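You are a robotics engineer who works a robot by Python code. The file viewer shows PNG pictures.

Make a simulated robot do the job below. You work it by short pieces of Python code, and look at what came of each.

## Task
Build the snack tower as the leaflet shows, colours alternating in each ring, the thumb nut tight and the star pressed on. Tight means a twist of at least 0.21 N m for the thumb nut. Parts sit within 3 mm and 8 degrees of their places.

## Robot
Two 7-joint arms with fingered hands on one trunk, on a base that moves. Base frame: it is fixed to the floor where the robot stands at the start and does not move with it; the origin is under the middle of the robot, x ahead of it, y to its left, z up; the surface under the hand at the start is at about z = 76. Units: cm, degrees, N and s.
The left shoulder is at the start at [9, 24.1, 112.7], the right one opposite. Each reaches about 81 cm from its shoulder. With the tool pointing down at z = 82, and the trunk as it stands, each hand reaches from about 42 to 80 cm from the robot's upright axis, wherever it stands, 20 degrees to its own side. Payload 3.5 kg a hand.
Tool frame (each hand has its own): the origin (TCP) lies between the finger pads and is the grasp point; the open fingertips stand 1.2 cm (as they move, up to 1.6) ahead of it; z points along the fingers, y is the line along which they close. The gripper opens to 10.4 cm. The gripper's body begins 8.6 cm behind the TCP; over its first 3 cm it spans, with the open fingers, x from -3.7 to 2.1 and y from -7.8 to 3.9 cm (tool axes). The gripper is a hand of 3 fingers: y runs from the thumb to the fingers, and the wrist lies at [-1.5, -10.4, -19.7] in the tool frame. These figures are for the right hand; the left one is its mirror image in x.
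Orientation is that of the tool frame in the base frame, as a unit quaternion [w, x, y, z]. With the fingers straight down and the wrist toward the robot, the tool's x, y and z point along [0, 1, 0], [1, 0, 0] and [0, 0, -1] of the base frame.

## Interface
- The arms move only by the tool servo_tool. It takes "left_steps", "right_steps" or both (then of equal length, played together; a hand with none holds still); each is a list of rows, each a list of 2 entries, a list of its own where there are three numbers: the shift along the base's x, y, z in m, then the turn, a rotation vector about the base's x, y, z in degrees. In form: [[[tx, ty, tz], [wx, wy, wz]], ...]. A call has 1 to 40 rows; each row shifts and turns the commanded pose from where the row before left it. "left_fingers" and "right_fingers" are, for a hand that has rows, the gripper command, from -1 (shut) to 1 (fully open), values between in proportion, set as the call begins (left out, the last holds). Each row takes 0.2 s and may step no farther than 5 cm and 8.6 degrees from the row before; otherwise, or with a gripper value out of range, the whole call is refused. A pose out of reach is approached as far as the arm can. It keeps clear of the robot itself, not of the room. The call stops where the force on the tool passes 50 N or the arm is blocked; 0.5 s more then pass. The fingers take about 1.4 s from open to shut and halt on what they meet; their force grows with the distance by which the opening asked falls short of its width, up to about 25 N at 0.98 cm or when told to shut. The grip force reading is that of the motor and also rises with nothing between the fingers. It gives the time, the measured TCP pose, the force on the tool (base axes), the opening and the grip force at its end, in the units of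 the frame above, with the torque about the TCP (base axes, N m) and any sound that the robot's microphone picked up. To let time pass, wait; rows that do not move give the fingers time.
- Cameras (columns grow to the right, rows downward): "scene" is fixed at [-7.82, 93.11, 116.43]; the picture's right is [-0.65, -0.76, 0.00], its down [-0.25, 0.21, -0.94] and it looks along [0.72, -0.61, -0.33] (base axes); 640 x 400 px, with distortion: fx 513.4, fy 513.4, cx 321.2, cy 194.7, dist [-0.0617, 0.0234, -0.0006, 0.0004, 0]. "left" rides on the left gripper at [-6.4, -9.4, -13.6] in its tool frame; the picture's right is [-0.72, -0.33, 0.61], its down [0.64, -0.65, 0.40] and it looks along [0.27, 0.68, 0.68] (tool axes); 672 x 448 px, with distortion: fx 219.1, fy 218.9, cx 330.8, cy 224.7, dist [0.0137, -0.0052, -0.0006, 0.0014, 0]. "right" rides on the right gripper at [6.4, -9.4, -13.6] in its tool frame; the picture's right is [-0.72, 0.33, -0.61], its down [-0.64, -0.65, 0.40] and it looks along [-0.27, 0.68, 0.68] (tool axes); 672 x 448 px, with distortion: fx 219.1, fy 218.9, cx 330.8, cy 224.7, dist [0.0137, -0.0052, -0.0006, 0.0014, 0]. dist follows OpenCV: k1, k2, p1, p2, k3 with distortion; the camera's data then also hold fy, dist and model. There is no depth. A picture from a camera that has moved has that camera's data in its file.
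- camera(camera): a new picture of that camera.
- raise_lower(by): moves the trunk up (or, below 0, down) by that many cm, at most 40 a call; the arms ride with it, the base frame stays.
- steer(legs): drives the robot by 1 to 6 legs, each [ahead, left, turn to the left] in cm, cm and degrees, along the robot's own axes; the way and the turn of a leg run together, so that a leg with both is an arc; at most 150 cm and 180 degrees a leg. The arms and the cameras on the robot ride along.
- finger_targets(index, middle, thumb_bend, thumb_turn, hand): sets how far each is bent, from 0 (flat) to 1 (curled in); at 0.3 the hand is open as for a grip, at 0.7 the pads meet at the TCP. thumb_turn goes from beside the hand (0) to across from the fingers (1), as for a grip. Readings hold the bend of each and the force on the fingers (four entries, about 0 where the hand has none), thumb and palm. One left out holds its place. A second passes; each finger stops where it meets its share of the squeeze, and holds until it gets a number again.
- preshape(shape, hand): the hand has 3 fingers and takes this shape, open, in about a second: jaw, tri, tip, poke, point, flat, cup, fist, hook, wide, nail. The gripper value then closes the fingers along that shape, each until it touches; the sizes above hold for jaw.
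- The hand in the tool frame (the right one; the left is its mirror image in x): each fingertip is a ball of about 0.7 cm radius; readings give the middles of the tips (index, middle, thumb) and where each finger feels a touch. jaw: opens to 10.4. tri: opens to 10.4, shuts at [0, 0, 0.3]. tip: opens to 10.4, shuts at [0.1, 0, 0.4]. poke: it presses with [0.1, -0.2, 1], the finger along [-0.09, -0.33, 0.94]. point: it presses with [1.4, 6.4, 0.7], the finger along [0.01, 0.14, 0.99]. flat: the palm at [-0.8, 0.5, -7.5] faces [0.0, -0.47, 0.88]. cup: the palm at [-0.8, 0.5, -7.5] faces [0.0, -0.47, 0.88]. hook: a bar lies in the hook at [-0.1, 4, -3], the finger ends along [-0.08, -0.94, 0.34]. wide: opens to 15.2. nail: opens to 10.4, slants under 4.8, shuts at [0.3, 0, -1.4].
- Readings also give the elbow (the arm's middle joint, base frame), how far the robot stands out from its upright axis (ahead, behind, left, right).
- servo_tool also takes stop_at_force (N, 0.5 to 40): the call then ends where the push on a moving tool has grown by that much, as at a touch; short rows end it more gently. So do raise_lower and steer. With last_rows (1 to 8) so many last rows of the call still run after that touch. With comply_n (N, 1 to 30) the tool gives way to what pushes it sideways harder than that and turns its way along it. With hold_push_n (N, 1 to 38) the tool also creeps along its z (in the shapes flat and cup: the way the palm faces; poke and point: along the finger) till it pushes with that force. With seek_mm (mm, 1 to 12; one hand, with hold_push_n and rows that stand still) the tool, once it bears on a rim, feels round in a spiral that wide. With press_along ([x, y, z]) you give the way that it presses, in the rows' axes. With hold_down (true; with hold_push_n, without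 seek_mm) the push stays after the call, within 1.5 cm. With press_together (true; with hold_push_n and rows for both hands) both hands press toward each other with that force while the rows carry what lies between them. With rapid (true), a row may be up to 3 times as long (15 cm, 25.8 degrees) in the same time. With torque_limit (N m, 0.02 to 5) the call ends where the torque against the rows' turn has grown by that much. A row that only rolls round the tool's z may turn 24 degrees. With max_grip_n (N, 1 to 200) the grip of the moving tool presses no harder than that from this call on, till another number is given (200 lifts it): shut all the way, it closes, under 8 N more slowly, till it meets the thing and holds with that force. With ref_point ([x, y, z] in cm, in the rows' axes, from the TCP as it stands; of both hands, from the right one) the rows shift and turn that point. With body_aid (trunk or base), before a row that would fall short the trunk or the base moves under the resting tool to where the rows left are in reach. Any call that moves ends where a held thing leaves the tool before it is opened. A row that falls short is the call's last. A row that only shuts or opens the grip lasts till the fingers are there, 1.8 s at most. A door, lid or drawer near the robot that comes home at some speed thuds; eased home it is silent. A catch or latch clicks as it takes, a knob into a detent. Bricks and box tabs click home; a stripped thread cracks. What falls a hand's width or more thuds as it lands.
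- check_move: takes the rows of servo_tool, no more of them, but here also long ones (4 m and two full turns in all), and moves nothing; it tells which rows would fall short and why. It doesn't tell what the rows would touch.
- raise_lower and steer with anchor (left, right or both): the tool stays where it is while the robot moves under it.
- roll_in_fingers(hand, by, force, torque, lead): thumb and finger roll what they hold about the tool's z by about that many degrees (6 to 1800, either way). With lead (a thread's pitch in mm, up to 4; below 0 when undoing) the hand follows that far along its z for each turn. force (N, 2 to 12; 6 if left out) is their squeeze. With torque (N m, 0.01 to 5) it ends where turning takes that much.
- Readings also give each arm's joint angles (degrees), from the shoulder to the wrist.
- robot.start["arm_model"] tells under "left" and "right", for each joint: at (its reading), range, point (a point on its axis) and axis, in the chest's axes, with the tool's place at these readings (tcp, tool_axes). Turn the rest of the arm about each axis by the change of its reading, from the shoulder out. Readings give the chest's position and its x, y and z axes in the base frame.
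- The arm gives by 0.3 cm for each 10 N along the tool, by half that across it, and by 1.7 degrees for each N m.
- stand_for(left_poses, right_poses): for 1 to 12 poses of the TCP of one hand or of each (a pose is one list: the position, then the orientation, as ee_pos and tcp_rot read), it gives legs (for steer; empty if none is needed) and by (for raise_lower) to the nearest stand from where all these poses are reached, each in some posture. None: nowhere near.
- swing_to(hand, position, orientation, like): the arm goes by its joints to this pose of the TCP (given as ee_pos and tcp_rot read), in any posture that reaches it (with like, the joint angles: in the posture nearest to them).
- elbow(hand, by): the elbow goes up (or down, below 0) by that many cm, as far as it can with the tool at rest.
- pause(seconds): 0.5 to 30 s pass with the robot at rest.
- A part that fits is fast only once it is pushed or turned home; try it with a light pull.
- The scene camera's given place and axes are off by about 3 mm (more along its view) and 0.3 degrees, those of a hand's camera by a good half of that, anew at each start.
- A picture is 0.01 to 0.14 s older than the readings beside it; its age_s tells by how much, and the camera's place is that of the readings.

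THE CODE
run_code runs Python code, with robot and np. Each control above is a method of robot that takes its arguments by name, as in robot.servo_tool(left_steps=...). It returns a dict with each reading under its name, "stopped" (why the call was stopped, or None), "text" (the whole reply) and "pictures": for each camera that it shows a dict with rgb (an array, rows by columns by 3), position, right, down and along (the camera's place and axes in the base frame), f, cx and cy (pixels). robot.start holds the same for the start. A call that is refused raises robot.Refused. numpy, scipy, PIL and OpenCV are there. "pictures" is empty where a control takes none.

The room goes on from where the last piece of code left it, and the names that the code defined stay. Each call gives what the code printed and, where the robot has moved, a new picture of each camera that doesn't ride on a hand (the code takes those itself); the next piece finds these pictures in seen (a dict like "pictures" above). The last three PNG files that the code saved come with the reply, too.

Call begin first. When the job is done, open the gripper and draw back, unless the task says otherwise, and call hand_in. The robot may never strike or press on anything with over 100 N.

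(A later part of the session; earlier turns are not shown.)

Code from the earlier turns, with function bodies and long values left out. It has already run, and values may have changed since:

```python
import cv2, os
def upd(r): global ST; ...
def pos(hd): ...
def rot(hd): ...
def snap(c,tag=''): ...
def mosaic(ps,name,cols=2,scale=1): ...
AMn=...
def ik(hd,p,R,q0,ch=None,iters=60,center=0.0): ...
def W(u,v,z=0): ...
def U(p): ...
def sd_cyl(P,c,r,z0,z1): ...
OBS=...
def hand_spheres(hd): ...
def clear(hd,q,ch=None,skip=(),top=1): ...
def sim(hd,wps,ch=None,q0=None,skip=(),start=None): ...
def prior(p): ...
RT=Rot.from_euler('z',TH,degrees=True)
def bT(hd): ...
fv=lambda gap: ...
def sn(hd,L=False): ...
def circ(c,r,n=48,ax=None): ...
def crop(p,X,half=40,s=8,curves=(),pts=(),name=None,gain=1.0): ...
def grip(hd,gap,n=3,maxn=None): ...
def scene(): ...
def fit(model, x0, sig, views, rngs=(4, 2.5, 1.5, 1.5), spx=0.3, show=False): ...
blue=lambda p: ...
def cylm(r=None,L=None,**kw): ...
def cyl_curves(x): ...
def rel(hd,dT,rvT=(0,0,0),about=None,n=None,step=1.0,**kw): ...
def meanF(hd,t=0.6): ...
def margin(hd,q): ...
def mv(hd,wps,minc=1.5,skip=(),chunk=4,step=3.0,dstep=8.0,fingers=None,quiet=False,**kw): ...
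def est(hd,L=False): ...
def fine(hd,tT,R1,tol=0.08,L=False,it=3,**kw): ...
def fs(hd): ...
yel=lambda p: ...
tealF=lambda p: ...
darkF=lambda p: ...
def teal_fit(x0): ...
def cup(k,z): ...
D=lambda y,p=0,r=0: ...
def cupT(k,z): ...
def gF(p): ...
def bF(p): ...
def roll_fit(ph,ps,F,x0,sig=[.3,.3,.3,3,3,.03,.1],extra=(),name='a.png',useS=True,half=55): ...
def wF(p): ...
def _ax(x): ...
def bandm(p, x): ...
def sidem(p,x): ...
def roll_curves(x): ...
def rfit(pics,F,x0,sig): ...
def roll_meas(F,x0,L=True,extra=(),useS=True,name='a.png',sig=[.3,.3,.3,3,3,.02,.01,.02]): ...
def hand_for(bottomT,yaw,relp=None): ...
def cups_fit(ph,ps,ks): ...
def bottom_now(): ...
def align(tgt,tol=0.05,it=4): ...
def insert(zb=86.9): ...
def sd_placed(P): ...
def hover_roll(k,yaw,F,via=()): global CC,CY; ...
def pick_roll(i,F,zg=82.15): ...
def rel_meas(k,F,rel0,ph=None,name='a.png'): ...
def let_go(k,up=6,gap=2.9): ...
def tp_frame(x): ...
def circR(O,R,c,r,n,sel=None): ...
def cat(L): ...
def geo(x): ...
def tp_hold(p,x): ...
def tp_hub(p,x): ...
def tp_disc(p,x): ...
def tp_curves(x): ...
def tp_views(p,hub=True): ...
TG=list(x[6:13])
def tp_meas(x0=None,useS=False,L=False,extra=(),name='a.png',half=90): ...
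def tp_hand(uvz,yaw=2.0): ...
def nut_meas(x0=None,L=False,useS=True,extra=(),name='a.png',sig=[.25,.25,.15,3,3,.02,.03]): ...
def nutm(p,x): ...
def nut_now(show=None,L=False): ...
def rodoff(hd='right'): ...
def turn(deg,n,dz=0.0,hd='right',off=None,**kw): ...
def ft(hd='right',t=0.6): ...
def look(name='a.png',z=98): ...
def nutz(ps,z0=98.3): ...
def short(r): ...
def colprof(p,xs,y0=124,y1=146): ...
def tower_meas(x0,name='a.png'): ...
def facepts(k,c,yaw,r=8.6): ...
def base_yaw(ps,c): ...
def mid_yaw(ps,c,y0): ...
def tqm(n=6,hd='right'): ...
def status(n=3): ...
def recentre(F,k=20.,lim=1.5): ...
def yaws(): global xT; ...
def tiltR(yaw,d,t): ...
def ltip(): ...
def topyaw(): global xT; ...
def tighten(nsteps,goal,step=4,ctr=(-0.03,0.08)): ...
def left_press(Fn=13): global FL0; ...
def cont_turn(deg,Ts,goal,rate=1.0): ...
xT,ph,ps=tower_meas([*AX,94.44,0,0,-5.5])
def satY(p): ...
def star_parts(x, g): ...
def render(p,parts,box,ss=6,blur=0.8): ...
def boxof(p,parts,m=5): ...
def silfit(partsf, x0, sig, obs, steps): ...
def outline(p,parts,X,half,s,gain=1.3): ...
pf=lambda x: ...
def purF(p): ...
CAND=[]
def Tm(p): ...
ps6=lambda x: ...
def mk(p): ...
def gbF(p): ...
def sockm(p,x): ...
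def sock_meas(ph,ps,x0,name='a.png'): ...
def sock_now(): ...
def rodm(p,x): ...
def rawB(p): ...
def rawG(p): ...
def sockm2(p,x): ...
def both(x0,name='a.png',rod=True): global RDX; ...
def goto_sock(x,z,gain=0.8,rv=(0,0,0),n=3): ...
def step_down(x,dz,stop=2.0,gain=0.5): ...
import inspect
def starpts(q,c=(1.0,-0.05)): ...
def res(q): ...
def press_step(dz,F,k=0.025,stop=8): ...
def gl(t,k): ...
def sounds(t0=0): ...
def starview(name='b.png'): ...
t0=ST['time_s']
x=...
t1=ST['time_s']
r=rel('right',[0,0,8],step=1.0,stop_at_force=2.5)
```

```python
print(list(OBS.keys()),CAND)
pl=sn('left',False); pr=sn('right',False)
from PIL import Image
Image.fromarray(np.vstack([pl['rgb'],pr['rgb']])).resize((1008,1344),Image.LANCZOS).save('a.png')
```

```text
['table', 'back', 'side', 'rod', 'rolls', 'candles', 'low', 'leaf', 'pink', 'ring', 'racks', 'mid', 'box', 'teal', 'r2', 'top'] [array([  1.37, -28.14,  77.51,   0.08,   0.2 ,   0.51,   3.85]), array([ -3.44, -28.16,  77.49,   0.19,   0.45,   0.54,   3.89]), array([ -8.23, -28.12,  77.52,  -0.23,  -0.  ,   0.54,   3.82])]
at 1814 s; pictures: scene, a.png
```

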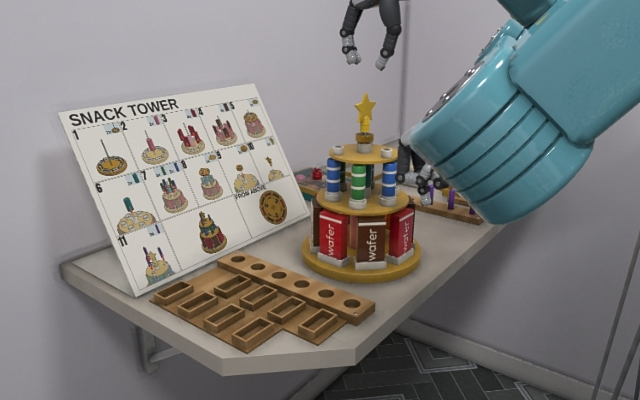

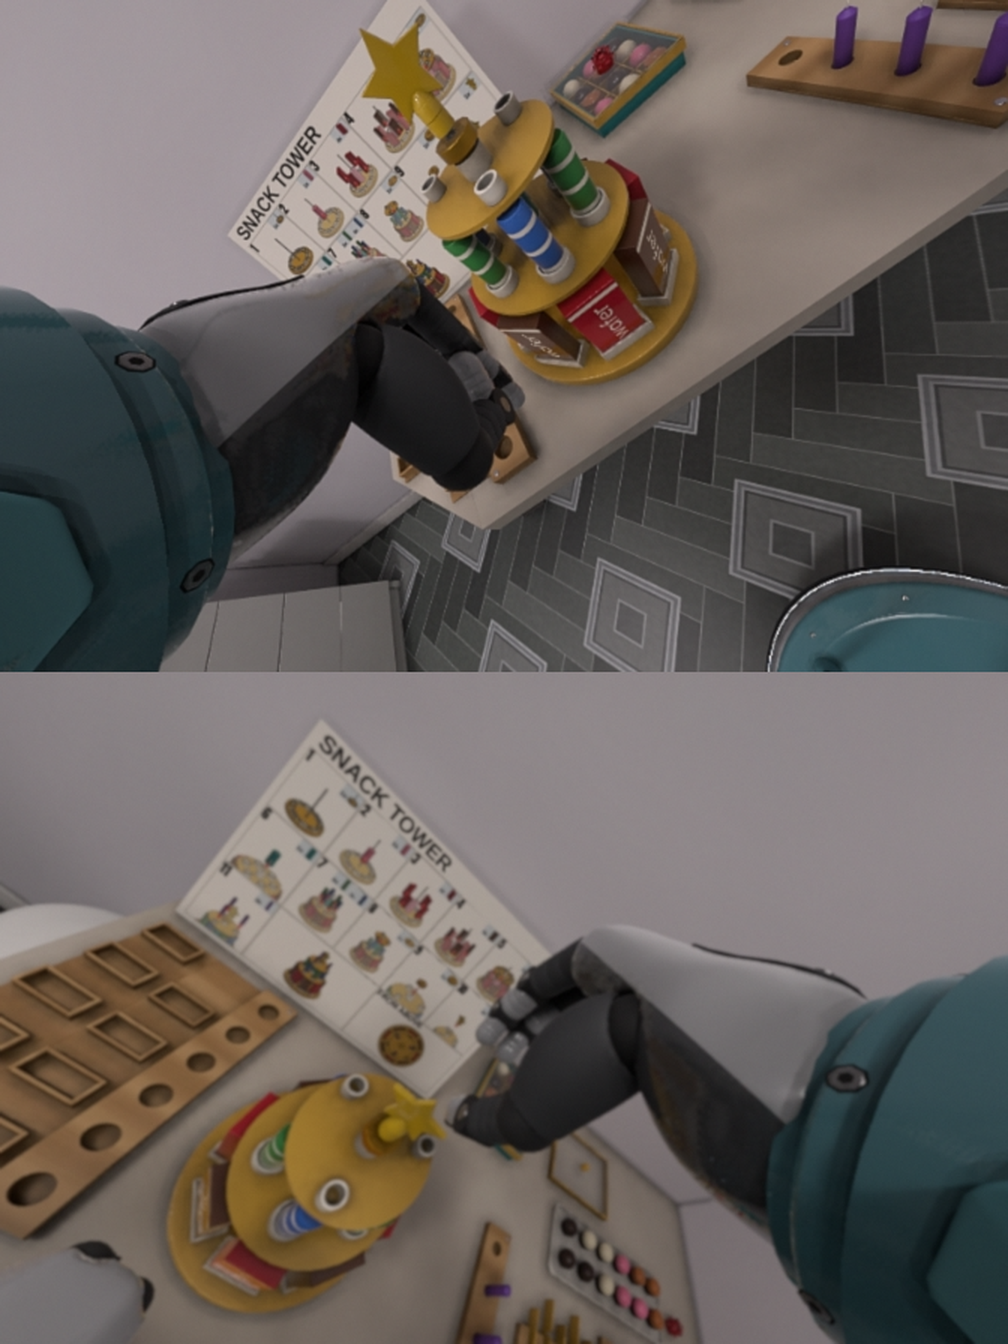

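```python
print(AMn['right']['rng'].T, AMn['left']['rng'].T)
# star outline fit with free views
ps=scene()
xT=fit(tp_hold,xT,[.3,.3,.1,1,1,3],tp_views(pl,hub=False)+tp_views(pr,hub=False),rngs=(3,2,1.5,1.5)); print(np.round(xT,2),fit.info,TG)
def holder(k,x=None,dz=0):
    x=xT if x is None else x
    O,R=tp_frame(x); g=geo(x); a=np.radians(60+120*k); return U(O+R.apply([g[0]*np.cos(a),g[0]*np.sin(a),g[2]+dz]))
print([np.round(holder(k),2) for k in range(3)])
mosaic([crop(pl,W(1,0,97),half=70,s=6,gain=1.1,curves=tp_curves(xT)),crop(pr,W(1,0,97),half=70,s=6,gain=1.1,curves=tp_curves(xT))],'a.png')
```

```text
[[ -66.  -23. -147.    2. -164. -115. -172.]
 [ 170.  147.  147.  144.  164.  115.  172.]] [[ -66.  -23. -147.    2. -164. -115. -172.]
 [ 170.  147.  147.  144.  164.  115.  172.]]
[ 0.95 -0.07 94.41 -0.09  0.14 -5.23] ([42, 46, 42, 44], 0.16) [np.float64(4.5086013170684245), np.float64(0.7602595291590155), np.float64(1.6053293910913138), np.float64(1.225942447594106), np.float64(2.0214074934354382), np.float64(5.788759619891986), np.float64(0.3707647579396836)]
[array([ 3.55,  3.62, 96.01]), array([-3.54,  0.34, 96.  ]), array([ 2.84, -4.16, 96.02])]
at 1814 s; pictures: a.png
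```

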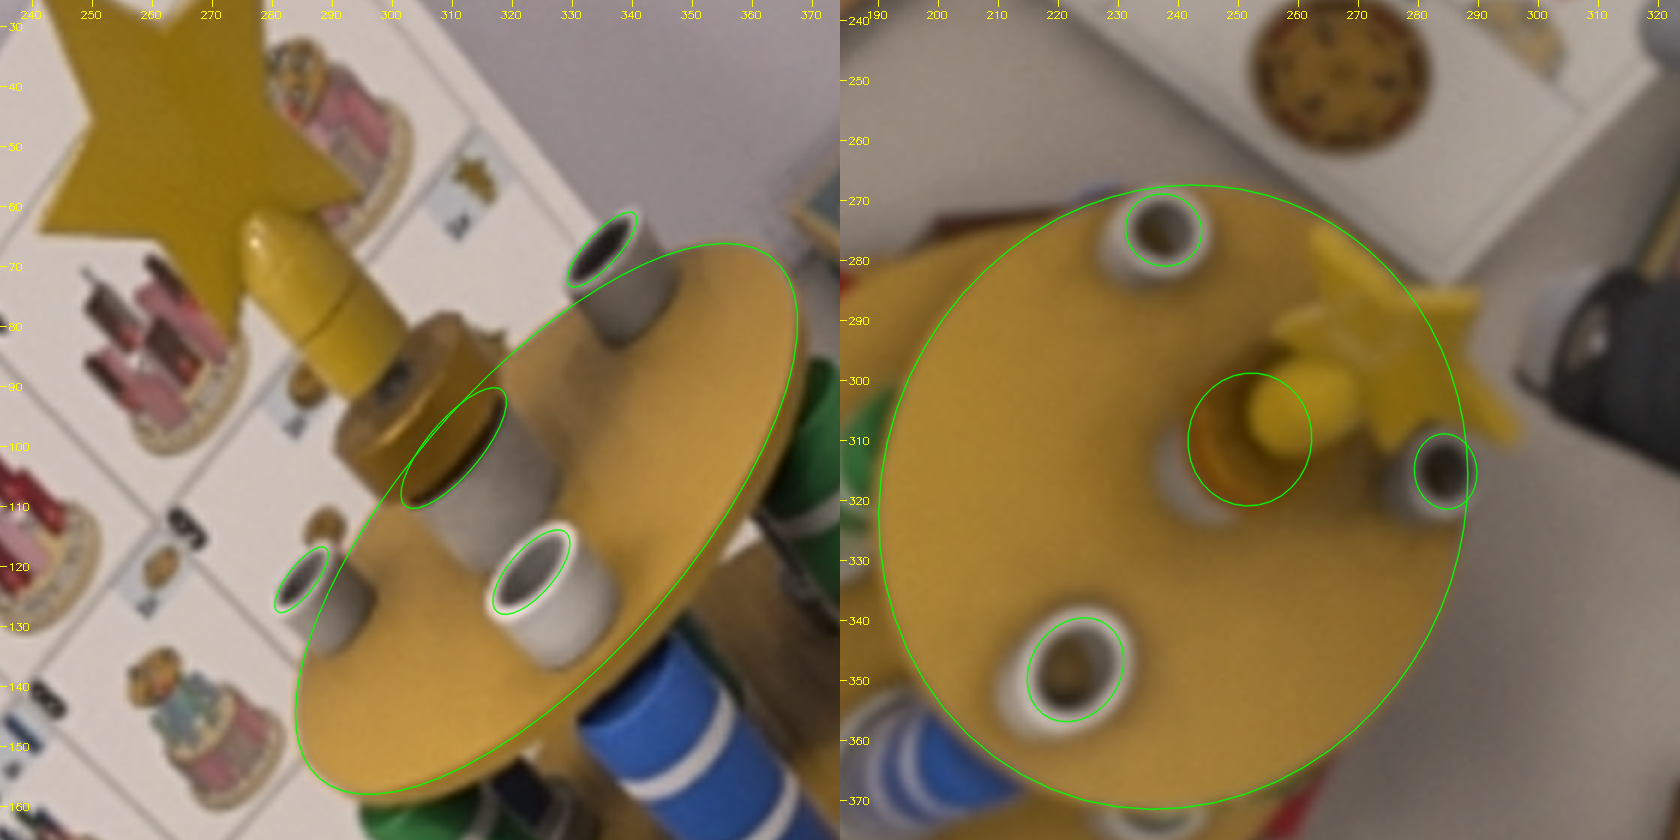

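```python
SP=U(starpts([-2,2.54,101.89,.47],c=(1.02,-.05)))
SPTS=np.concatenate([np.linspace(SP[i],SP[(i+1)%10],8) for i in range(10)]+[np.linspace([1.02,-.05,101.89],SP[i],6) for i in range(10)])
def sd_star(P):
    P=np.asarray(P); d=np.linalg.norm(P[:,None]-SPTS[None],axis=2).min(1)-0.25
    return np.minimum(np.minimum(d,sd_cyl(P,[1,-.05],.77,98,101)),sd_cyl(P,[1,-.05],1.42,94.8,98))
OBS['star']=sd_star
def fing(hd,g):
    S=[]
    for xx in (0.55,-1.1):
        y=g/2+.7; S+=[([xx,y,.4],.72),([xx,y+.6,-.5],.78),([xx,y+1.2,-1.5],.9),([xx,y+1.5,-3],.95),([xx,y+1.6,-4.5],1.0)]
    y=-(g/2+.75); S+=[([0,y,.3],.78),([0,y-.7,-.6],.85),([0,y-1.3,-1.6],1.0),([0,y-1.9,-3],1.2),([0,y-2.4,-4.5],1.5)]
    C=np.array([s[0] for s in S],float)
    if hd=='left': C[:,0]*=-1
    return C,np.array([s[1] for s in S])
def fclear(hd,tT,R,g,f):
    C,r=fing(hd,g); C2,r2,_=hand_spheres(hd); C=np.r_[C,C2[[1,2,4,5,6,7,8,9,10]]]; r=np.r_[r,r2[[1,2,4,5,6,7,8,9,10]]]
    return round(float((f(U(W(*tT)+R.apply(C)))-r).min()),2)
q0=np.array(ST['right_joint angles'])
for k in range(3):
    h=holder(k); print('holder',k)
    for yaw in (-50,-35,-20,0,25,45,60,85,110,145):
        t=np.r_[h[:2],99.6]; q,e=ik('right',W(*t),D(yaw),q0,center=1.0)
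        print('  ',yaw,'clr',fclear('right',t,D(yaw),2.2,sd_star),'ik',round(e,2),q.round(0),'m',round(margin('right',q)),clear('right',q,skip=('rod','top','star')))
for i in range(3):
    c=CAND[i]; print('candle',i)
    f=lambda P:np.min([sd_cyl(P,CAND[j][:2],.54,76,82.2) for j in range(3) if j!=i],0)
    for yaw in (0,25,45,60,85):
        t=np.r_[c[:2],81.0]; q,e=ik('right',W(*t),D(yaw),q0,center=1.0)
        print('  ',yaw,'clr',fclear('right',t,D(yaw),2.6,f),'ik',round(e,2),q.round(0),'m',round(margin('right',q)),clear('right',q,skip=('candles',)))
```

```text
holder 0
   -50 clr 1.49 ik 0.0 [ 71. -20. -64.  34.  14. -95.  98.] m 3 (6.6, 'r2', 'f1')
   -35 clr 1.96 ik 0.0 [ 68. -10. -68.  52.  17. -94.  89.] m 13 (6.6, 'r2', 'f1')
   -20 clr 1.31 ik 0.0 [ 67.  -3. -70.  63.  20. -88.  79.] m 20 (6.7, 'r2', 'f1')
   0 clr 0.36 ik 0.0 [ 66.   4. -71.  71.  26. -78.  63.] m 27 (6.8, 'r2', 'f1')
   25 clr -0.5 ik 0.0 [ 66.  10. -69.  73.  39. -64.  35.] m 33 (6.7, 'r2', 'f1')
   45 clr -1.17 ik 0.0 [ 66.  11. -66.  68.  55. -59.   6.] m 34 (6.7, 'r2', 'f1')
   60 clr -1.32 ik 0.0 [ 67.   8. -62.  59.  67. -60. -20.] m 31 (6.6, 'r2', 'f1')
   85 clr 0.36 ik 0.0 [ 71.  -2. -53.  33.  79. -71. -63.] m 21 (6.6, 'r2', 'f1')
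   110 clr 1.8 ik 2.74 [ 79. -11. -52.   9.  84. -81. -96.] m 7 (6.7, 'teal', 'th1')
   145 clr 1.56 ik 6.98 [  78.  -10.  -59.   19.   82.  -98. -117.] m 13 (7.1, 'r2', 'f1')
holder 1
   -50 clr 0.76 ik 0.0 [  43.  -16.  -39.   75.  -26. -113.   80.] m 2 (6.4, 'teal', 'f1')
   -35 clr 0.31 ik 0.0 [  52.   -1.  -59.   83.    3. -111.   86.] m 4 (6.2, 'teal', 'f1')
   -20 clr -0.13 ik 0.0 [  58.    7.  -68.   90.   16. -102.   83.] m 13 (6.2, 'teal', 'f1')
   0 clr -0.4 ik 0.0 [ 61.  15. -72.  96.  24. -89.  71.] m 26 (6.1, 'teal', 'f1')
   25 clr -0.15 ik 0.0 [ 61.  22. -71.  98.  35. -72.  46.] m 43 (6.2, 'teal', 'f1')
   45 clr 0.32 ik 0.0 [ 61.  24. -68.  94.  50. -63.  19.] m 47 (6.3, 'teal', 'f1')
   60 clr 0.86 ik 0.0 [ 61.  23. -65.  88.  63. -61.  -4.] m 46 (6.5, 'teal', 'f1')
   85 clr 2.03 ik 0.0 [ 63.  19. -62.  74.  82. -68. -41.] m 42 (6.7, 'r2', 'f1')
   110 clr 1.79 ik 0.0 [ 68.  10. -61.  55.  91. -82. -74.] m 33 (6.8, 'r2', 'f1')
   145 clr -0.04 ik 1.12 [  80.  -14.  -58.    6.   83. -101. -124.] m 4 (6.9, 'r2', 'f1')
holder 2
   -50 clr -0.86 ik 0.0 [  61.   -3.  -57.   63.    7. -106.   93.] m 9 (6.6, 'r2', 'f1')
   -35 clr -0.26 ik 0.0 [  61.    4.  -62.   73.   14. -100.   85.] m 15 (6.6, 'r2', 'f1')
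   -20 clr 0.22 ik 0.0 [ 62.  11. -66.  80.  20. -91.  76.] m 24 (6.6, 'r2', 'f1')
   0 clr 1.06 ik 0.0 [ 63.  18. -67.  85.  28. -79.  60.] m 36 (6.6, 'r2', 'f1')
   25 clr 2.16 ik 0.0 [ 62.  23. -65.  84.  42. -65.  31.] m 46 (6.6, 'r2', 'f1')
   45 clr 1.82 ik 0.0 [ 62.  23. -62.  78.  58. -60.   1.] m 46 (6.7, 'r2', 'f1')
   60 clr 1.43 ik 0.0 [ 63.  21. -59.  70.  70. -62. -23.] m 44 (6.5, 'teal', 'f1')
   85 clr 0.22 ik 0.0 [ 67.  12. -54.  50.  84. -74. -60.] m 35 (6.2, 'teal', 'f1')
   110 clr -0.9 ik 1.04 [ 75.  -1. -46.  20.  79. -89. -96.] m 18 (6.2, 'teal', 'f1')
   145 clr -0.91 ik 4.93 [  82.   -8.  -56.    6.   79. -101. -130.] m 4 (7.2, 'r2', 'f1')
candle 0
   0 clr 0.0 ik 0.0 [ 34.  34. -44.  68.  28. -42.  30.] m 57 (1.6, 'low', 'f1')
   25 clr 0.76 ik 0.0 [ 37.  34. -42.  58.  62. -38. -22.] m 56 (1.6, 'low', 'f1')
   45 clr 1.88 ik 0.0 [ 42.  27. -32.  42.  75. -51. -63.] m 40 (1.6, 'low', 'f1')
   60 clr 2.74 ik 0.14 [ 56.  19. -24.  11.  76. -60. -95.] m 9 (1.7, 'low', 'f1')
   85 clr 3.63 ik 3.67 [  61.   17.  -42.    4.   88.  -72. -116.] m 2 (2.8, 'low', 'f1')
candle 1
   0 clr -0.02 ik 0.0 [ 26.  40. -43.  82.  23. -45.  38.] m 62 (1.6, 'low', 'f1')
   25 clr 0.09 ik 0.0 [ 30.  43. -46.  74.  57. -36.  -9.] m 66 (1.6, 'low', 'f1')
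   45 clr 0.88 ik 0.0 [ 31.  38. -37.  63.  76. -47. -51.] m 61 (1.6, 'low', 'f1')
   60 clr 1.73 ik 0.0 [ 36.  33. -33.  52.  82. -59. -74.] m 50 (1.6, 'low', 'f1')
   85 clr 2.75 ik 0.11 [  56.   20.  -31.   11.   79.  -74. -114.] m 9 (1.6, 'low', 'f1')
candle 2
   0 clr 0.29 ik 0.0 [ 17.  45. -42.  93.  18. -46.  45.] m 51 (1.6, 'low', 'f1')
   25 clr 0.08 ik 0.0 [ 23.  50. -48.  86.  50. -33.   4.] m 58 (1.6, 'low', 'f1')
   45 clr 0.91 ik 0.0 [ 24.  47. -41.  78.  77. -41. -42.] m 66 (1.6, 'low', 'f1')
   60 clr 1.76 ik 0.0 [ 26.  42. -35.  69.  84. -54. -66.] m 61 (1.6, 'low', 'f1')
   85 clr 2.76 ik 0.0 [ 37.  35. -37.  52.  88. -72. -95.] m 43 (1.6, 'low', 'f1')
at 1814 s; pictures: none, as the robot has not moved
```

```python
def cand_fit(x0,ps_,seg=(0.1,0.85),rims=(),sig=[.3,.3,.01,2,2,.02,.01],rngs=(4,2.5,1.5,1.5),thr=8):
    m=cylm(seg=seg,rims=rims)
    return fit(m,x0,sig,[(p,purF(p),thr,1) for p in ps_],rngs=rngs)
def over_candle(i,yaw=45,z=85.5):
    c=CAND[i]; t=U(pos('right'))
    wps=[(W(t[0],t[1],max(t[2],108)),rot('right')),(W((t[0]+c[0])/2,-15,107),D(yaw)),(W(c[0],c[1],95),D(yaw)),(W(c[0],c[1],z),D(yaw))]
    print(sim('right',wps,skip=('candles',)))
    return mv('right',wps,minc=1.0,skip=('candles',),fingers=fv(2.8))
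over_candle(2)
pr=sn('right',True); ps=scene(); pl=sn('left',False)
xc=cand_fit(CAND[2],[pr,ps,pl]); print(np.round(xc,2),fit.info,np.round(fit.sd,2))
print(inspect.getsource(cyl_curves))
Cc=W(*xc[:2],80)
mosaic([crop(p,Cc,half=h,s=s,gain=1.3,curves=cyl_curves(xc) if True else []) for p,h,s in((pr,60,5),(ps,25,12),(pl,40,7))],'a.png')
```

```text
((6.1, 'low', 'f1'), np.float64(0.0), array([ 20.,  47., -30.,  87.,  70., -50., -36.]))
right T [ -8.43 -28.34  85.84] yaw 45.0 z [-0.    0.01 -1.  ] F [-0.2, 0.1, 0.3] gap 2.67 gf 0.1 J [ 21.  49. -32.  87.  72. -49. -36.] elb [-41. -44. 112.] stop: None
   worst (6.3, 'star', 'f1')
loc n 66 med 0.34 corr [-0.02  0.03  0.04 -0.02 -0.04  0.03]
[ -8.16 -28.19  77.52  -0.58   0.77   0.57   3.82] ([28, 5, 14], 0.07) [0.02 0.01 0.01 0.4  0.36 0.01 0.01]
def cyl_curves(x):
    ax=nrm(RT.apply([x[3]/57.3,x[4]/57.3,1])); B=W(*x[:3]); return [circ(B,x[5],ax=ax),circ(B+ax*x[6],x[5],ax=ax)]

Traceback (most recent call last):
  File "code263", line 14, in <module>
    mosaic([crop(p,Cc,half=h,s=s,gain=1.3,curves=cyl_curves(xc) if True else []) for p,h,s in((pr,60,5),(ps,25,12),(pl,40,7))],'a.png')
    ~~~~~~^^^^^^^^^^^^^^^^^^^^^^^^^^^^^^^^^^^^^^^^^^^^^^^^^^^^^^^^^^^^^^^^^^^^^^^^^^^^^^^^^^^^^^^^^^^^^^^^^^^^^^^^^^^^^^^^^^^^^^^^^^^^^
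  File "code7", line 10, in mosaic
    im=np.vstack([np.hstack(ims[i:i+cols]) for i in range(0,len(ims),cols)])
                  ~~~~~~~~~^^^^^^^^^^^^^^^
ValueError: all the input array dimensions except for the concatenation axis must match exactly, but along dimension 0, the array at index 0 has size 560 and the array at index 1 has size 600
at 1821 s; pictures: scene
```

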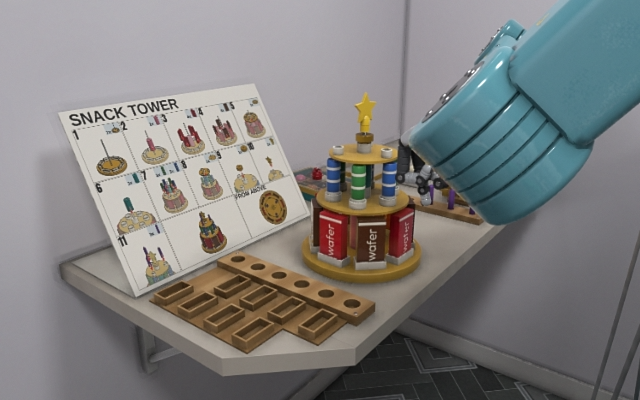

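```python
mosaic([crop(p,Cc,half=h,s=s,gain=1.3,curves=cyl_curves(xc)) for p,h,s in((pr,75,4),(ps,25,12),(pl,50,6))],'a.png')
print(U(pr['position']),est('right')[0])
```

```text
[-19.63 -30.7   99.45] [ -8.5  -28.27  85.83]
at 1822 s; pictures: scene, a.png
```

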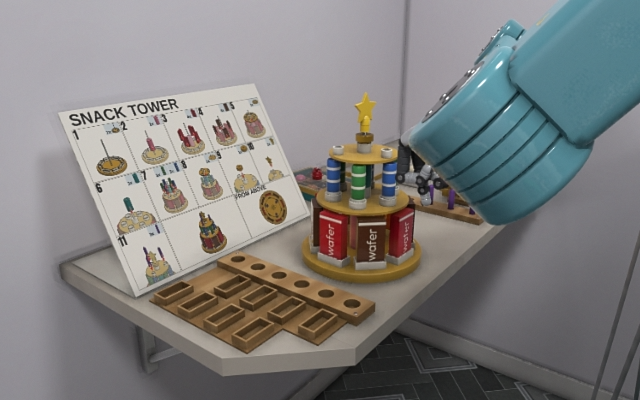

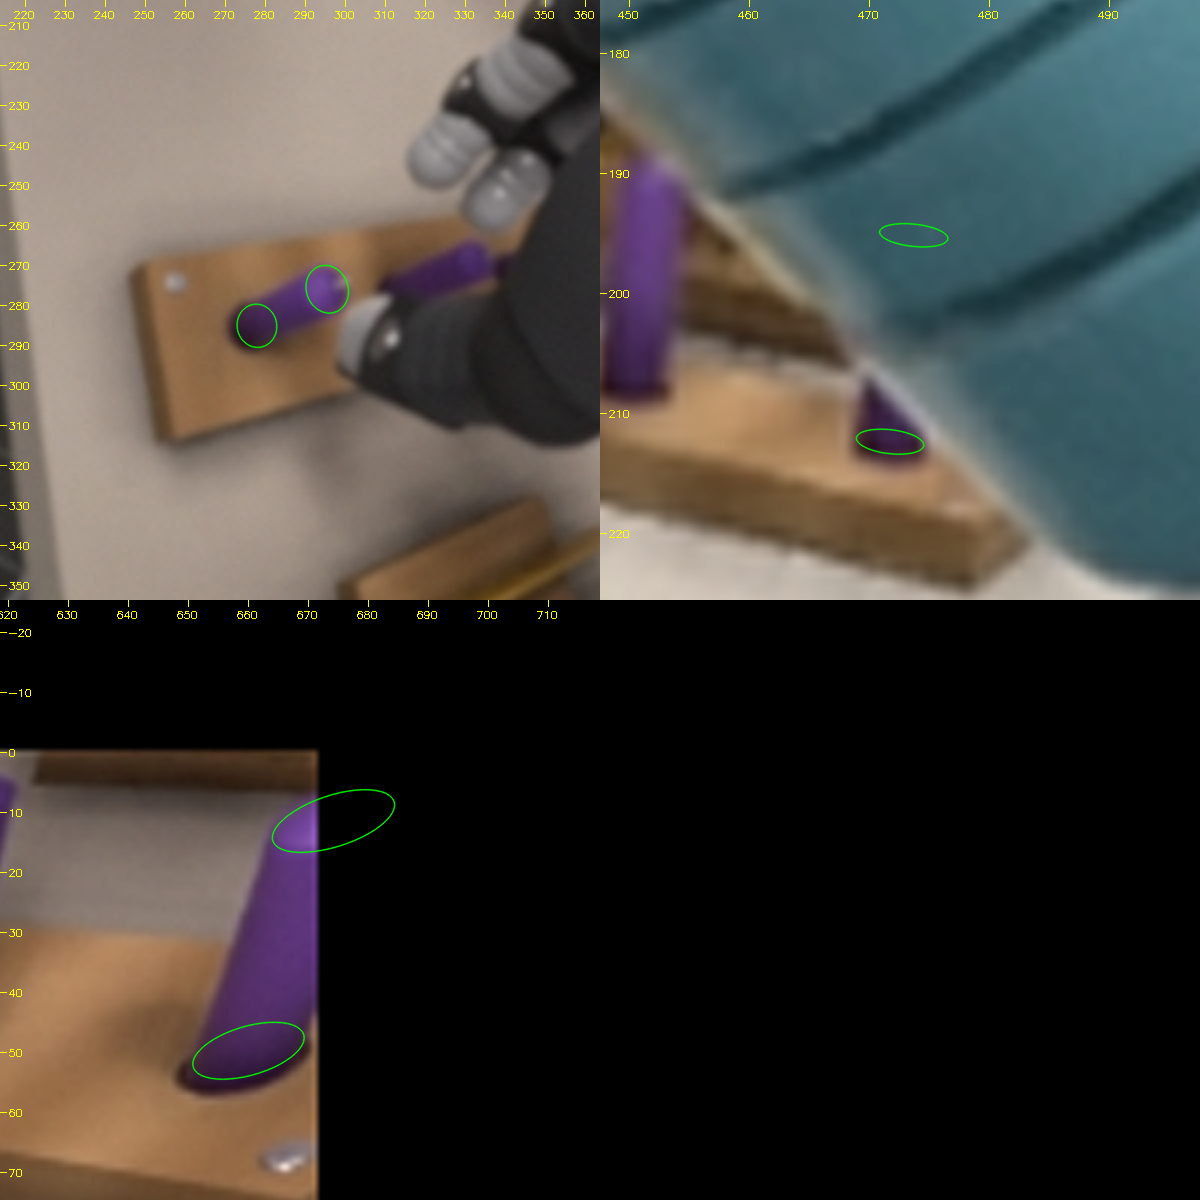

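```python
def down_on_candle(c,yaw=45,zg=80.8,off=(-0.2,0.1)):
    R=D(yaw); o=RT.inv().apply(R.apply([off[0],off[1],0])); tgt=np.r_[np.array(c[:2])-o[:2],zg]
    fine('right',np.r_[tgt[:2],84.2],R,tol=0.12)
    rr=rel('right',[0,0,zg-est('right')[0][2]],step=.5,stop_at_force=2.5)
    if rr['stopped']: print(rr['stopped']); return None
    t,Rr,p=fine('right',tgt,R,tol=0.08,stop_at_force=2.5)
    t,Rr,p=est('right',True)
    print('at',np.round(t,2),'tgt',np.round(tgt,2),'cand in tool',np.round(Rr.inv().apply(W(c[0],c[1],zg-.35)-W(*t)),2)); fs('right')
    return p
p=down_on_candle([-8.2,-28.17])
xc=cand_fit(CAND[2],[p],seg=(0.1,0.6),sig=[.1,.1,.01,.5,.5,.02,.01]); print(np.round(xc,2),fit.info)
mosaic([crop(p,W(*xc[:2],80),half=60,s=7,gain=1.3,curves=cyl_curves(xc))],'a.png')
```

```text
loc n 52 med 0.44 corr [ 0.    0.02  0.02 -0.01 -0.02  0.02]
at [ -8.45 -28.19  80.76] tgt [ -8.41 -28.1   80.8 ] cand in tool [-0.16  0.19  0.31]
  fingers 2.67 [0.0, 0.0, 0.1, 0.0, 0.0, 0.0] [[0.66, 2.05, 0.39], [-1.09, 2.09, 0.33], [-0.06, -2.18, 0.4]] [0.59, 0.59, 0.6, 1.0]
[ -8.24 -28.09  77.52  -0.27   0.03   0.55   3.82] ([28], 0.2)
at 1831 s; pictures: scene, a.png
```

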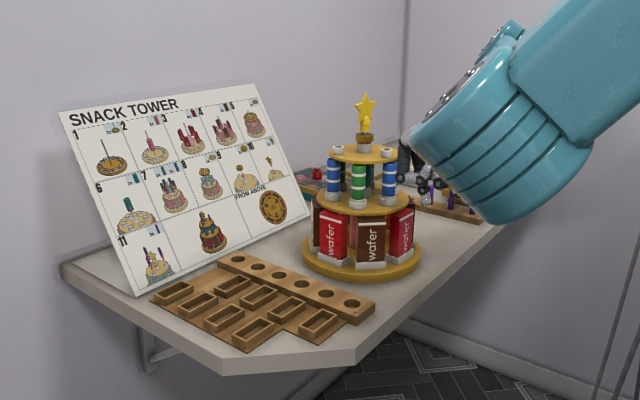

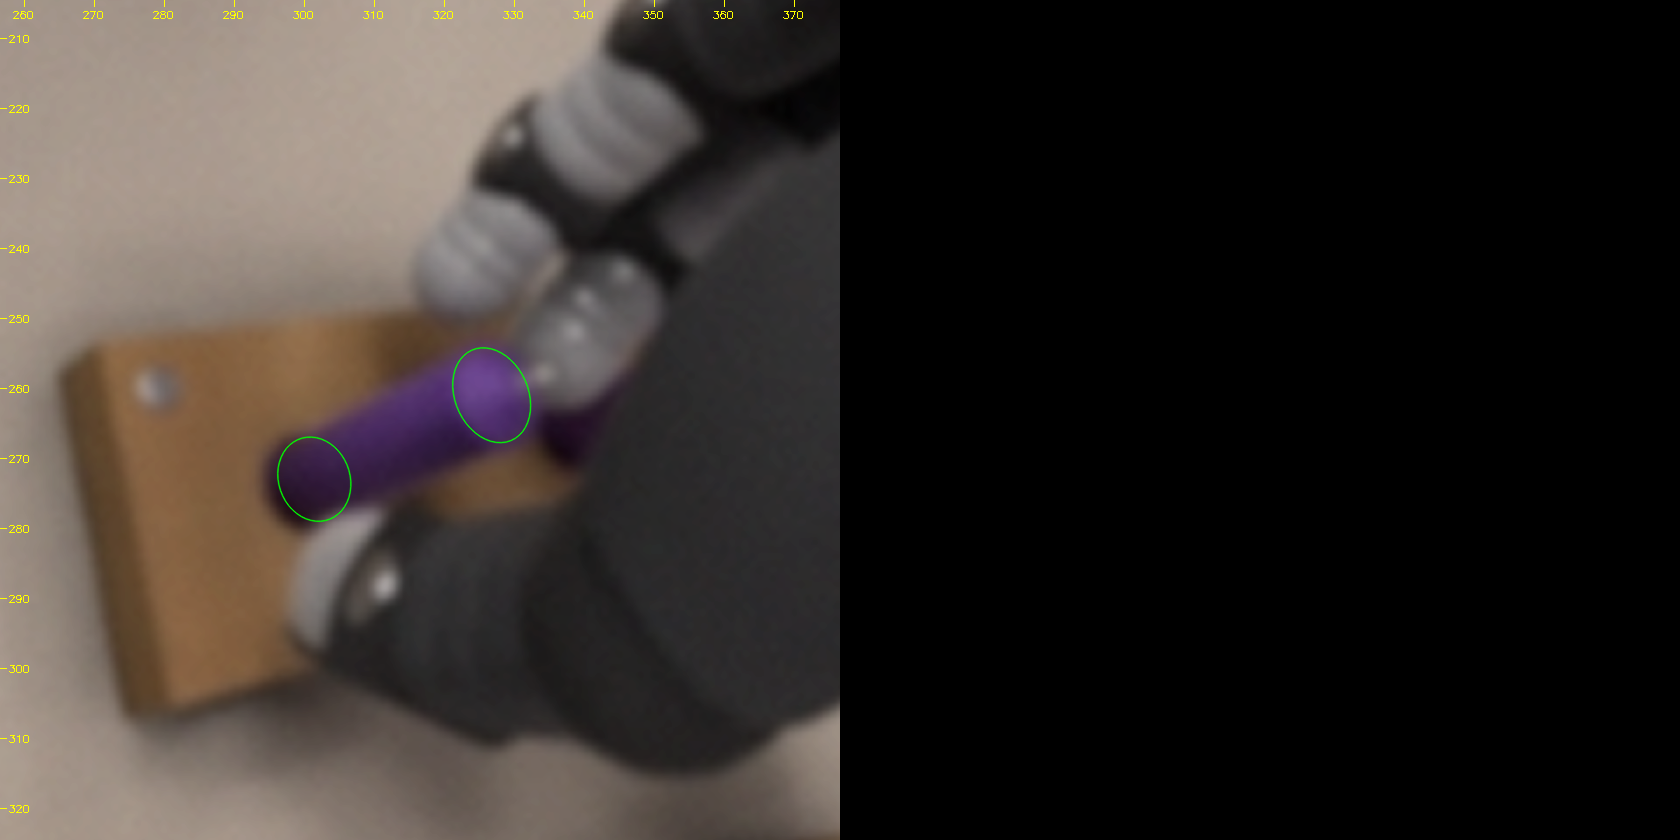

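```python
F0=meanF('right',0.6)
grip('right',None,n=10,maxn=6); fs('right'); print('dF',np.round(meanF('right',0.6)-F0,1),ST['right_touch']); fs('right')
p=sn('right',False); pl=sn('left',False)
mosaic([crop(p,W(*xc[:2],80),half=50,s=6,gain=1.3,curves=cyl_curves(xc)),crop(pl,W(*xc[:2],80),half=50,s=6,gain=1.3,curves=cyl_curves(xc))],'a.png')
```

```text
fingers 0.05 [4.6, 1.2, 0.0, 0.0, 5.7, 0.0] [[0.59, 0.85, 0.53], [-1.13, 0.64, 0.39], [0.06, -0.94, 0.4]] [0.67, 0.7, 0.7, 1.0]
dF [0.4 0.3 0.8] [[0.3, 0.5, 0.47], [-0.52, 0.44, 0.4], [0.01, -0.42, 0.34]]
  fingers 0.04 [4.7, 1.2, 0.0, 0.0, 5.7, 0.1] [[0.59, 0.85, 0.53], [-1.13, 0.64, 0.39], [0.06, -0.94, 0.4]] [0.67, 0.7, 0.7, 1.0]
at 1836 s; pictures: scene, a.png
```

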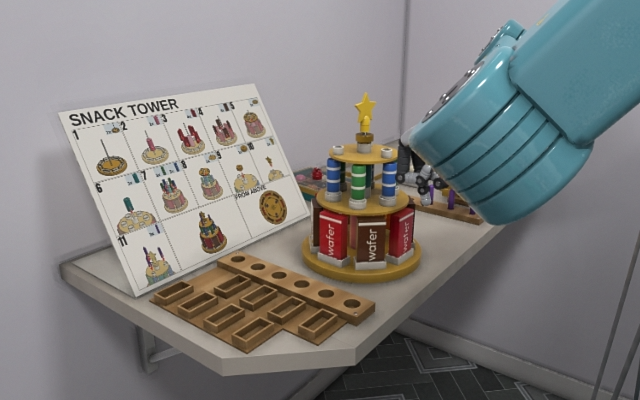

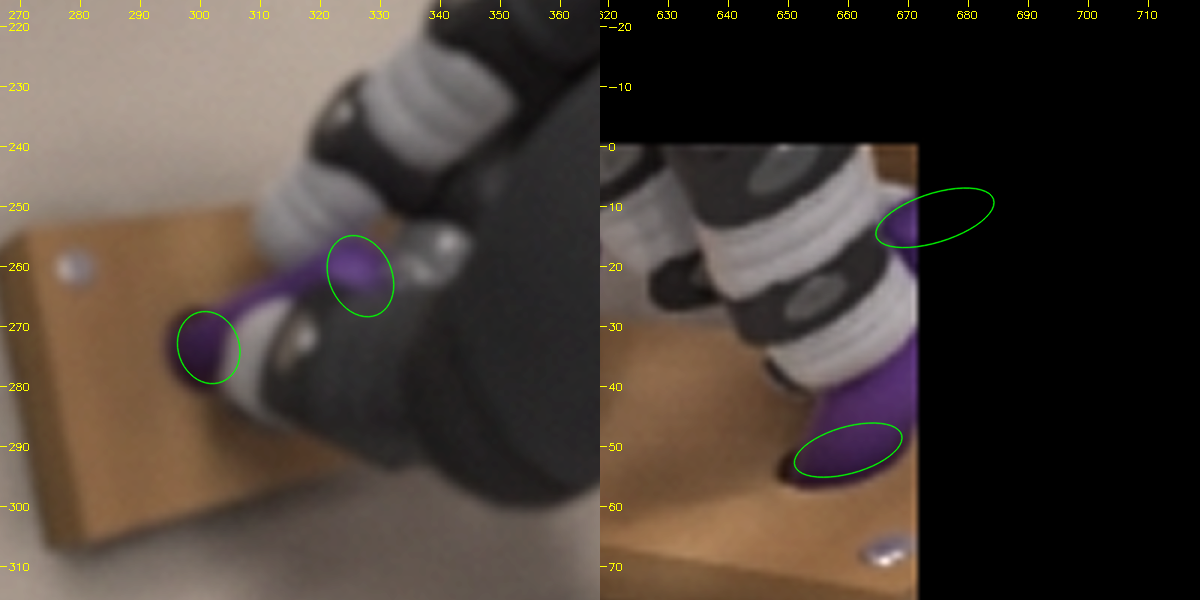

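```python
t1=ST['time_s']
rr=rel('right',[0,0,2.0],step=.25,stop_at_force=4); print(rr['stopped']); fs('right')
if not rr['stopped']:
    rr=rel('right',[0,0,2.5],step=.6); fs('right')
print(sounds(t1),ST['right_touch'])
p=sn('right',False); t=U(pos('right'))
xx=np.r_[xc[:2],t[2]-4.4,0,0,.54,4.9]
mosaic([crop(p,W(*xc[:2],t[2]-2),half=50,s=6,gain=1.3,curves=cyl_curves(xx))],'a.png')
```

```text
None
  fingers 0.02 [4.5, 1.8, 0.0, 0.0, 5.5, 0.1] [[0.6, 1.0, 0.45], [-1.02, 0.78, 0.42], [0.06, -0.94, 0.4]] [0.67, 0.69, 0.7, 1.0]
  fingers 0.21 [4.9, 1.4, 0.1, 0.1, 5.6, 0.0] [[0.61, 1.04, 0.41], [-1.02, 0.78, 0.42], [-0.02, -1.0, 0.21]] [0.67, 0.69, 0.69, 1.0]
[] [[0.29, 0.62, 0.37], [-0.61, 0.58, 0.42], [-0.06, -0.41, 0.34]]
at 1840 s; pictures: scene, a.png
```

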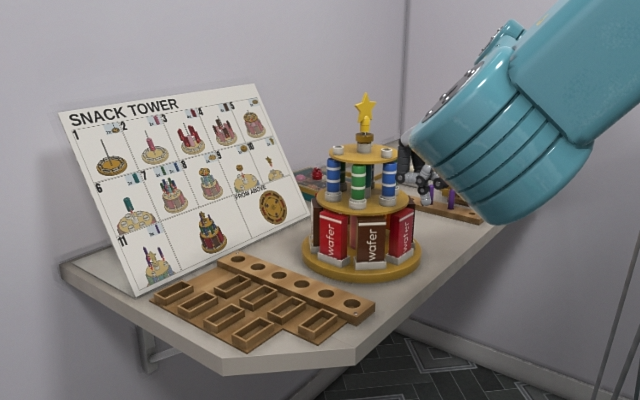

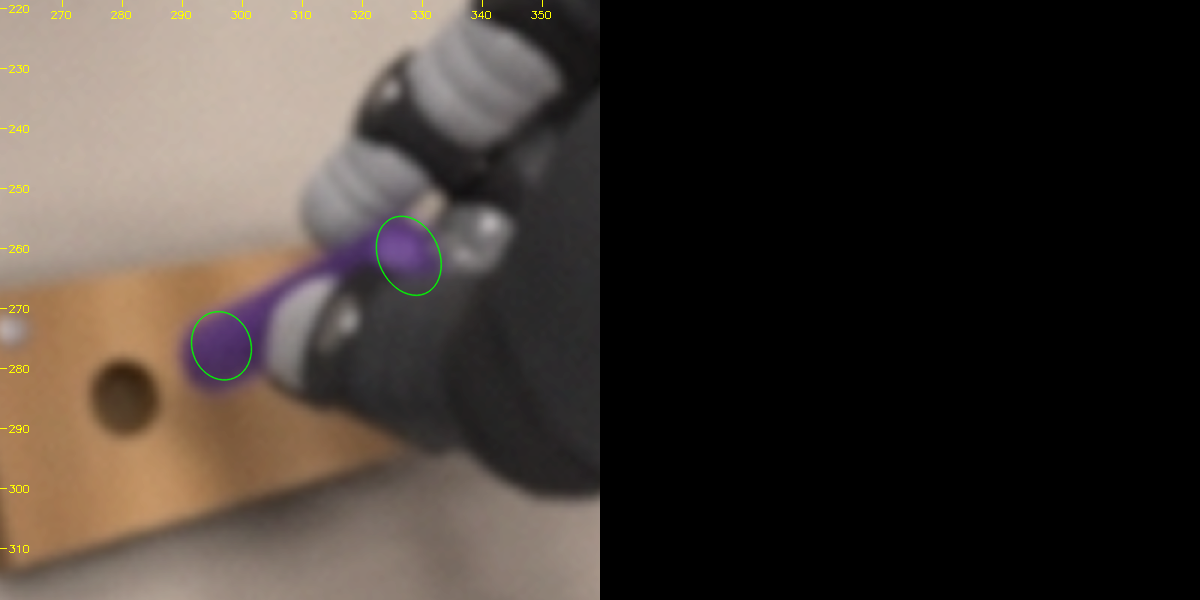

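```python
def carry_to(k,yaw,z=103.0):
    h=holder(k); t=U(pos('right')); R=D(yaw)
    print('clr',[fclear('right',np.r_[h[:2],zz],R,0.5,sd_star) for zz in (106,104,103,102,101,100,99)])
    wps=[(W(t[0],t[1],98),rot('right')),(W(-1,-16,110),D((45+yaw)/2)),(W(h[0],h[1],112),R),(W(h[0],h[1],107),R)]
    print(sim('right',wps,skip=('candles',)))
    if not mv('right',wps,minc=1.0,skip=('candles',),step=2.2,dstep=6): return False
    fs('right')
    fine('right',np.r_[h[:2],107],R,tol=0.2)
    rr=rel('right',[0,0,z-107],step=.7,stop_at_force=2.5); bT('right'); return not rr['stopped']
print(carry_to(0,-30),sounds(t1))
pr=sn('right',False); pl=sn('left',False); ps=scene(); t=U(pos('right'))
xk=fit(cylm(seg=(0.05,0.6),rims=(0,)),[t[0],t[1],t[2]-4.5,0,0,.54,4.9],[.4,.4,.3,4,4,.02,.01],[(p,purF(p),8,1) for p in (pl,ps,pr)],rngs=(4,2.5,1.5,1.5)); print(np.round(xk,2),fit.info,np.round(fit.sd,2))
cur=cyl_curves(xk)+tp_curves(xT)
mosaic([crop(p,W(*holder(0)[:2],98.5),half=h,s=s,gain=1.2,curves=cur) for p,h,s in((pl,50,6),(ps,30,10),(pr,50,6))],'a.png')
```

```text
clr [2.8, 1.54, 1.33, 1.22, 1.2, 1.27, 1.34]
((5.4, 'star', 'f1'), np.float64(0.01), array([  68.,  -10.,  -54.,   62.,    8., -103.,   76.]))
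right T [  3.64   3.55 106.85] yaw -29.8 z [-0. -0. -1.] F [-0.2, 0.0, 0.2] gap 0.14 gf 5.9 J [ 82.  -4. -81.  62.  38. -96.  92.] elb [-21. -16. 126.] stop: None
   worst (5.4, 'star', 'f1')
  fingers 0.14 [6.5, 3.5, 0.0, 0.0, 6.9, 0.1] [[0.58, 0.91, 0.36], [-1.02, 0.78, 0.42], [-0.02, -1.0, 0.21]] [0.68, 0.7, 0.69, 1.0]
right T [  3.63   3.64 102.97] yaw -29.8 z [-0. -0. -1.] F [-0.4, -0.6, -0.2] gap 0.14 gf 6.0 J [ 81.  -5. -86.  59.  40. -90.  94.] elb [-21. -16. 125.] stop: None
True []
[ 3.58  3.54 98.7   4.5  -1.39  0.51  4.9 ] ([46, 46, 37], 0.18) [0.01 0.01 0.01 0.5  0.36 0.   0.01]
at 1853 s; pictures: scene, a.png
```

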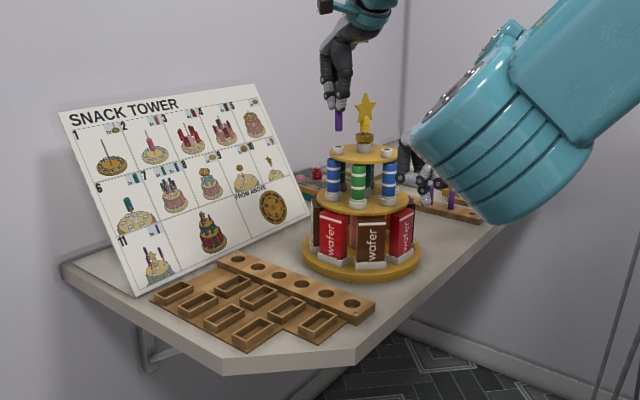

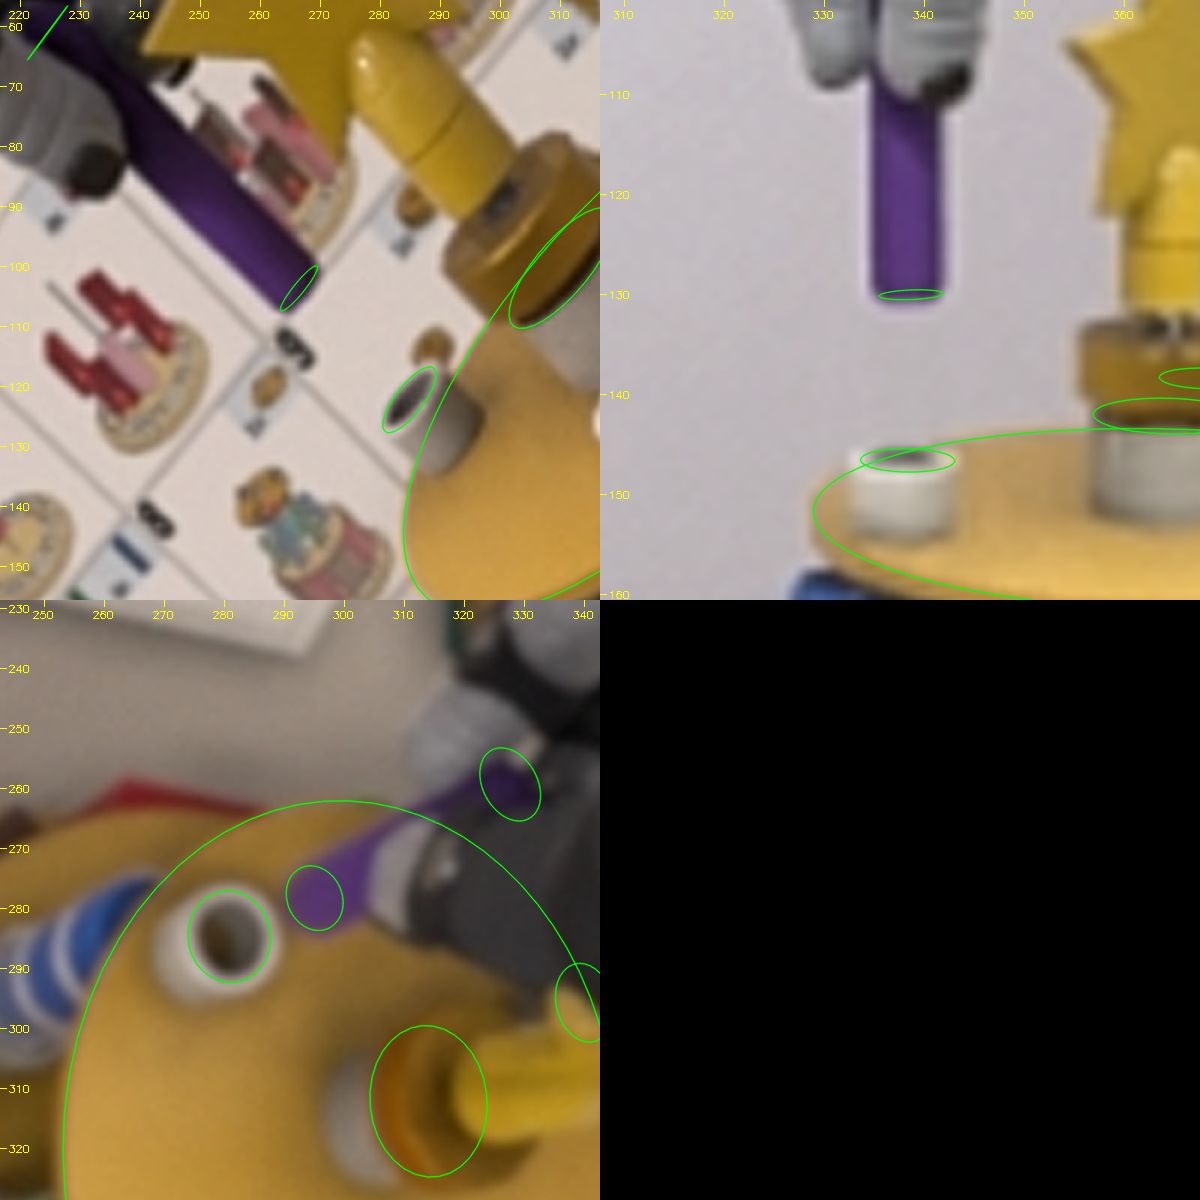

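```python
def reg(p,k):
    # shift the camera so that the modelled top plate/holder matches this picture
    e1,e2=p['right'],p['down']
    def wrap(m):
        def f(pp,s):
            X,T_,O=m(pp); return X+s[0]*e1+s[1]*e2,T_,O
        return f
    O,R=tp_frame(xT); g=geo(xT); a=np.radians(60+120*k)
    ring=wrap(lambda pp:circR(O,R,[g[0]*np.cos(a),g[0]*np.sin(a),g[2]],g[1],24)); disc=wrap(lambda pp:tp_disc(pp,xT))
    if p['cam']=='scene': s=fit(disc,[0,0],[.2,.2],[(p,yel(p),12,1)],rngs=(2,1.5,1.5))
    else: s=fit(ring,[0,0],[.15,.15],[(p,blue(p),8,2)],rngs=(2.5,1.5,1.5))
    q=dict(p); q['position']=p['position']-s[0]*e1-s[1]*e2; q['reg']=(np.round(s,2),fit.info); return q
def purL(p):
    a=p['rgb'].astype(np.float32); return cv2.GaussianBlur(-a[...,1]+0.35*a[...,2],(0,0),0.5)
def cand_meas(x0,k,cams=('left','scene','right'),name='a.png',seg=(0.05,0.55),rims=(0,),sig=[.3,.3,.3,3,3,.02,.001],Fe=None):
    P=[]
    if 'right' in cams or 'left' in cams: upd(robot.pause(seconds=.5))
    for c in cams: P.append(reg(scene() if c=='scene' else prior(snap(c)),k))
    Fe=Fe or purL
    x=fit(cylm(seg=seg,rims=rims),list(x0[:5])+[.55,4.9],sig,[(p,Fe(p),6,1) for p in P],rngs=(3,2,1.5,1.5)); h=holder(k)
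    print('candle',np.round(x[:6],2),fit.info,'err',np.round(h[:2]-x[:2],2),'above rim %.2f'%(x[2]-h[2]),[tuple(p['reg'][0]) for p in P])
    cur=cyl_curves(x)+[circ(W(*h),0.76)]
    if name: mosaic([crop(p,W(*h[:2],97.2),half=(20 if p['cam']=='scene' else 30),s=(15 if p['cam']=='scene' else 10),gain=1.2,curves=cur) for p in P],name)
    cand_meas.P=P; return x
def cand_go(x,k,z,gain=0.8,tg=0.0,n=3,stop=2.0):
    h=holder(k); e=np.r_[(h[:2]-x[:2])*gain,z-x[2]]; off=W(*x[:3])-pos('right')
    rv=np.array([x[4],-x[3],0])*tg
    rows=[[list(map(float,RT.apply(e)/n/100)),list(map(float,RT.apply(rv)/n))]]*n
    r=upd(robot.servo_tool(right_steps=rows,ref_point=[float(a) for a in off],stop_at_force=stop))
    if r['stopped']: print(r['stopped'])
    return np.r_[x[:3]+e,x[3:5]*(1-tg),x[5:]]
xk=cand_meas(xk,0,name='b.png')
xk=cand_meas(cand_go(xk,0,97.3,gain=1,tg=0.9,n=4),0)
```

```text
candle [ 3.6   3.48 98.66  1.56  0.88  0.56] ([46, 46, 35], 0.15) err [-0.05  0.14] above rim 2.66 [(np.float64(-0.01), np.float64(-0.01)), (np.float64(-0.06), np.float64(-0.01)), (np.float64(0.01), np.float64(0.03))]
candle [ 3.49  3.66 97.28 -0.32  1.11  0.56] ([43, 46, 37], 0.15) err [ 0.06 -0.05] above rim 1.28 [(np.float64(0.01), np.float64(-0.01)), (np.float64(-0.06), np.float64(-0.01)), (np.float64(0.1), np.float64(0.08))]
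at 1855 s; pictures: scene, b.png, a.png
```

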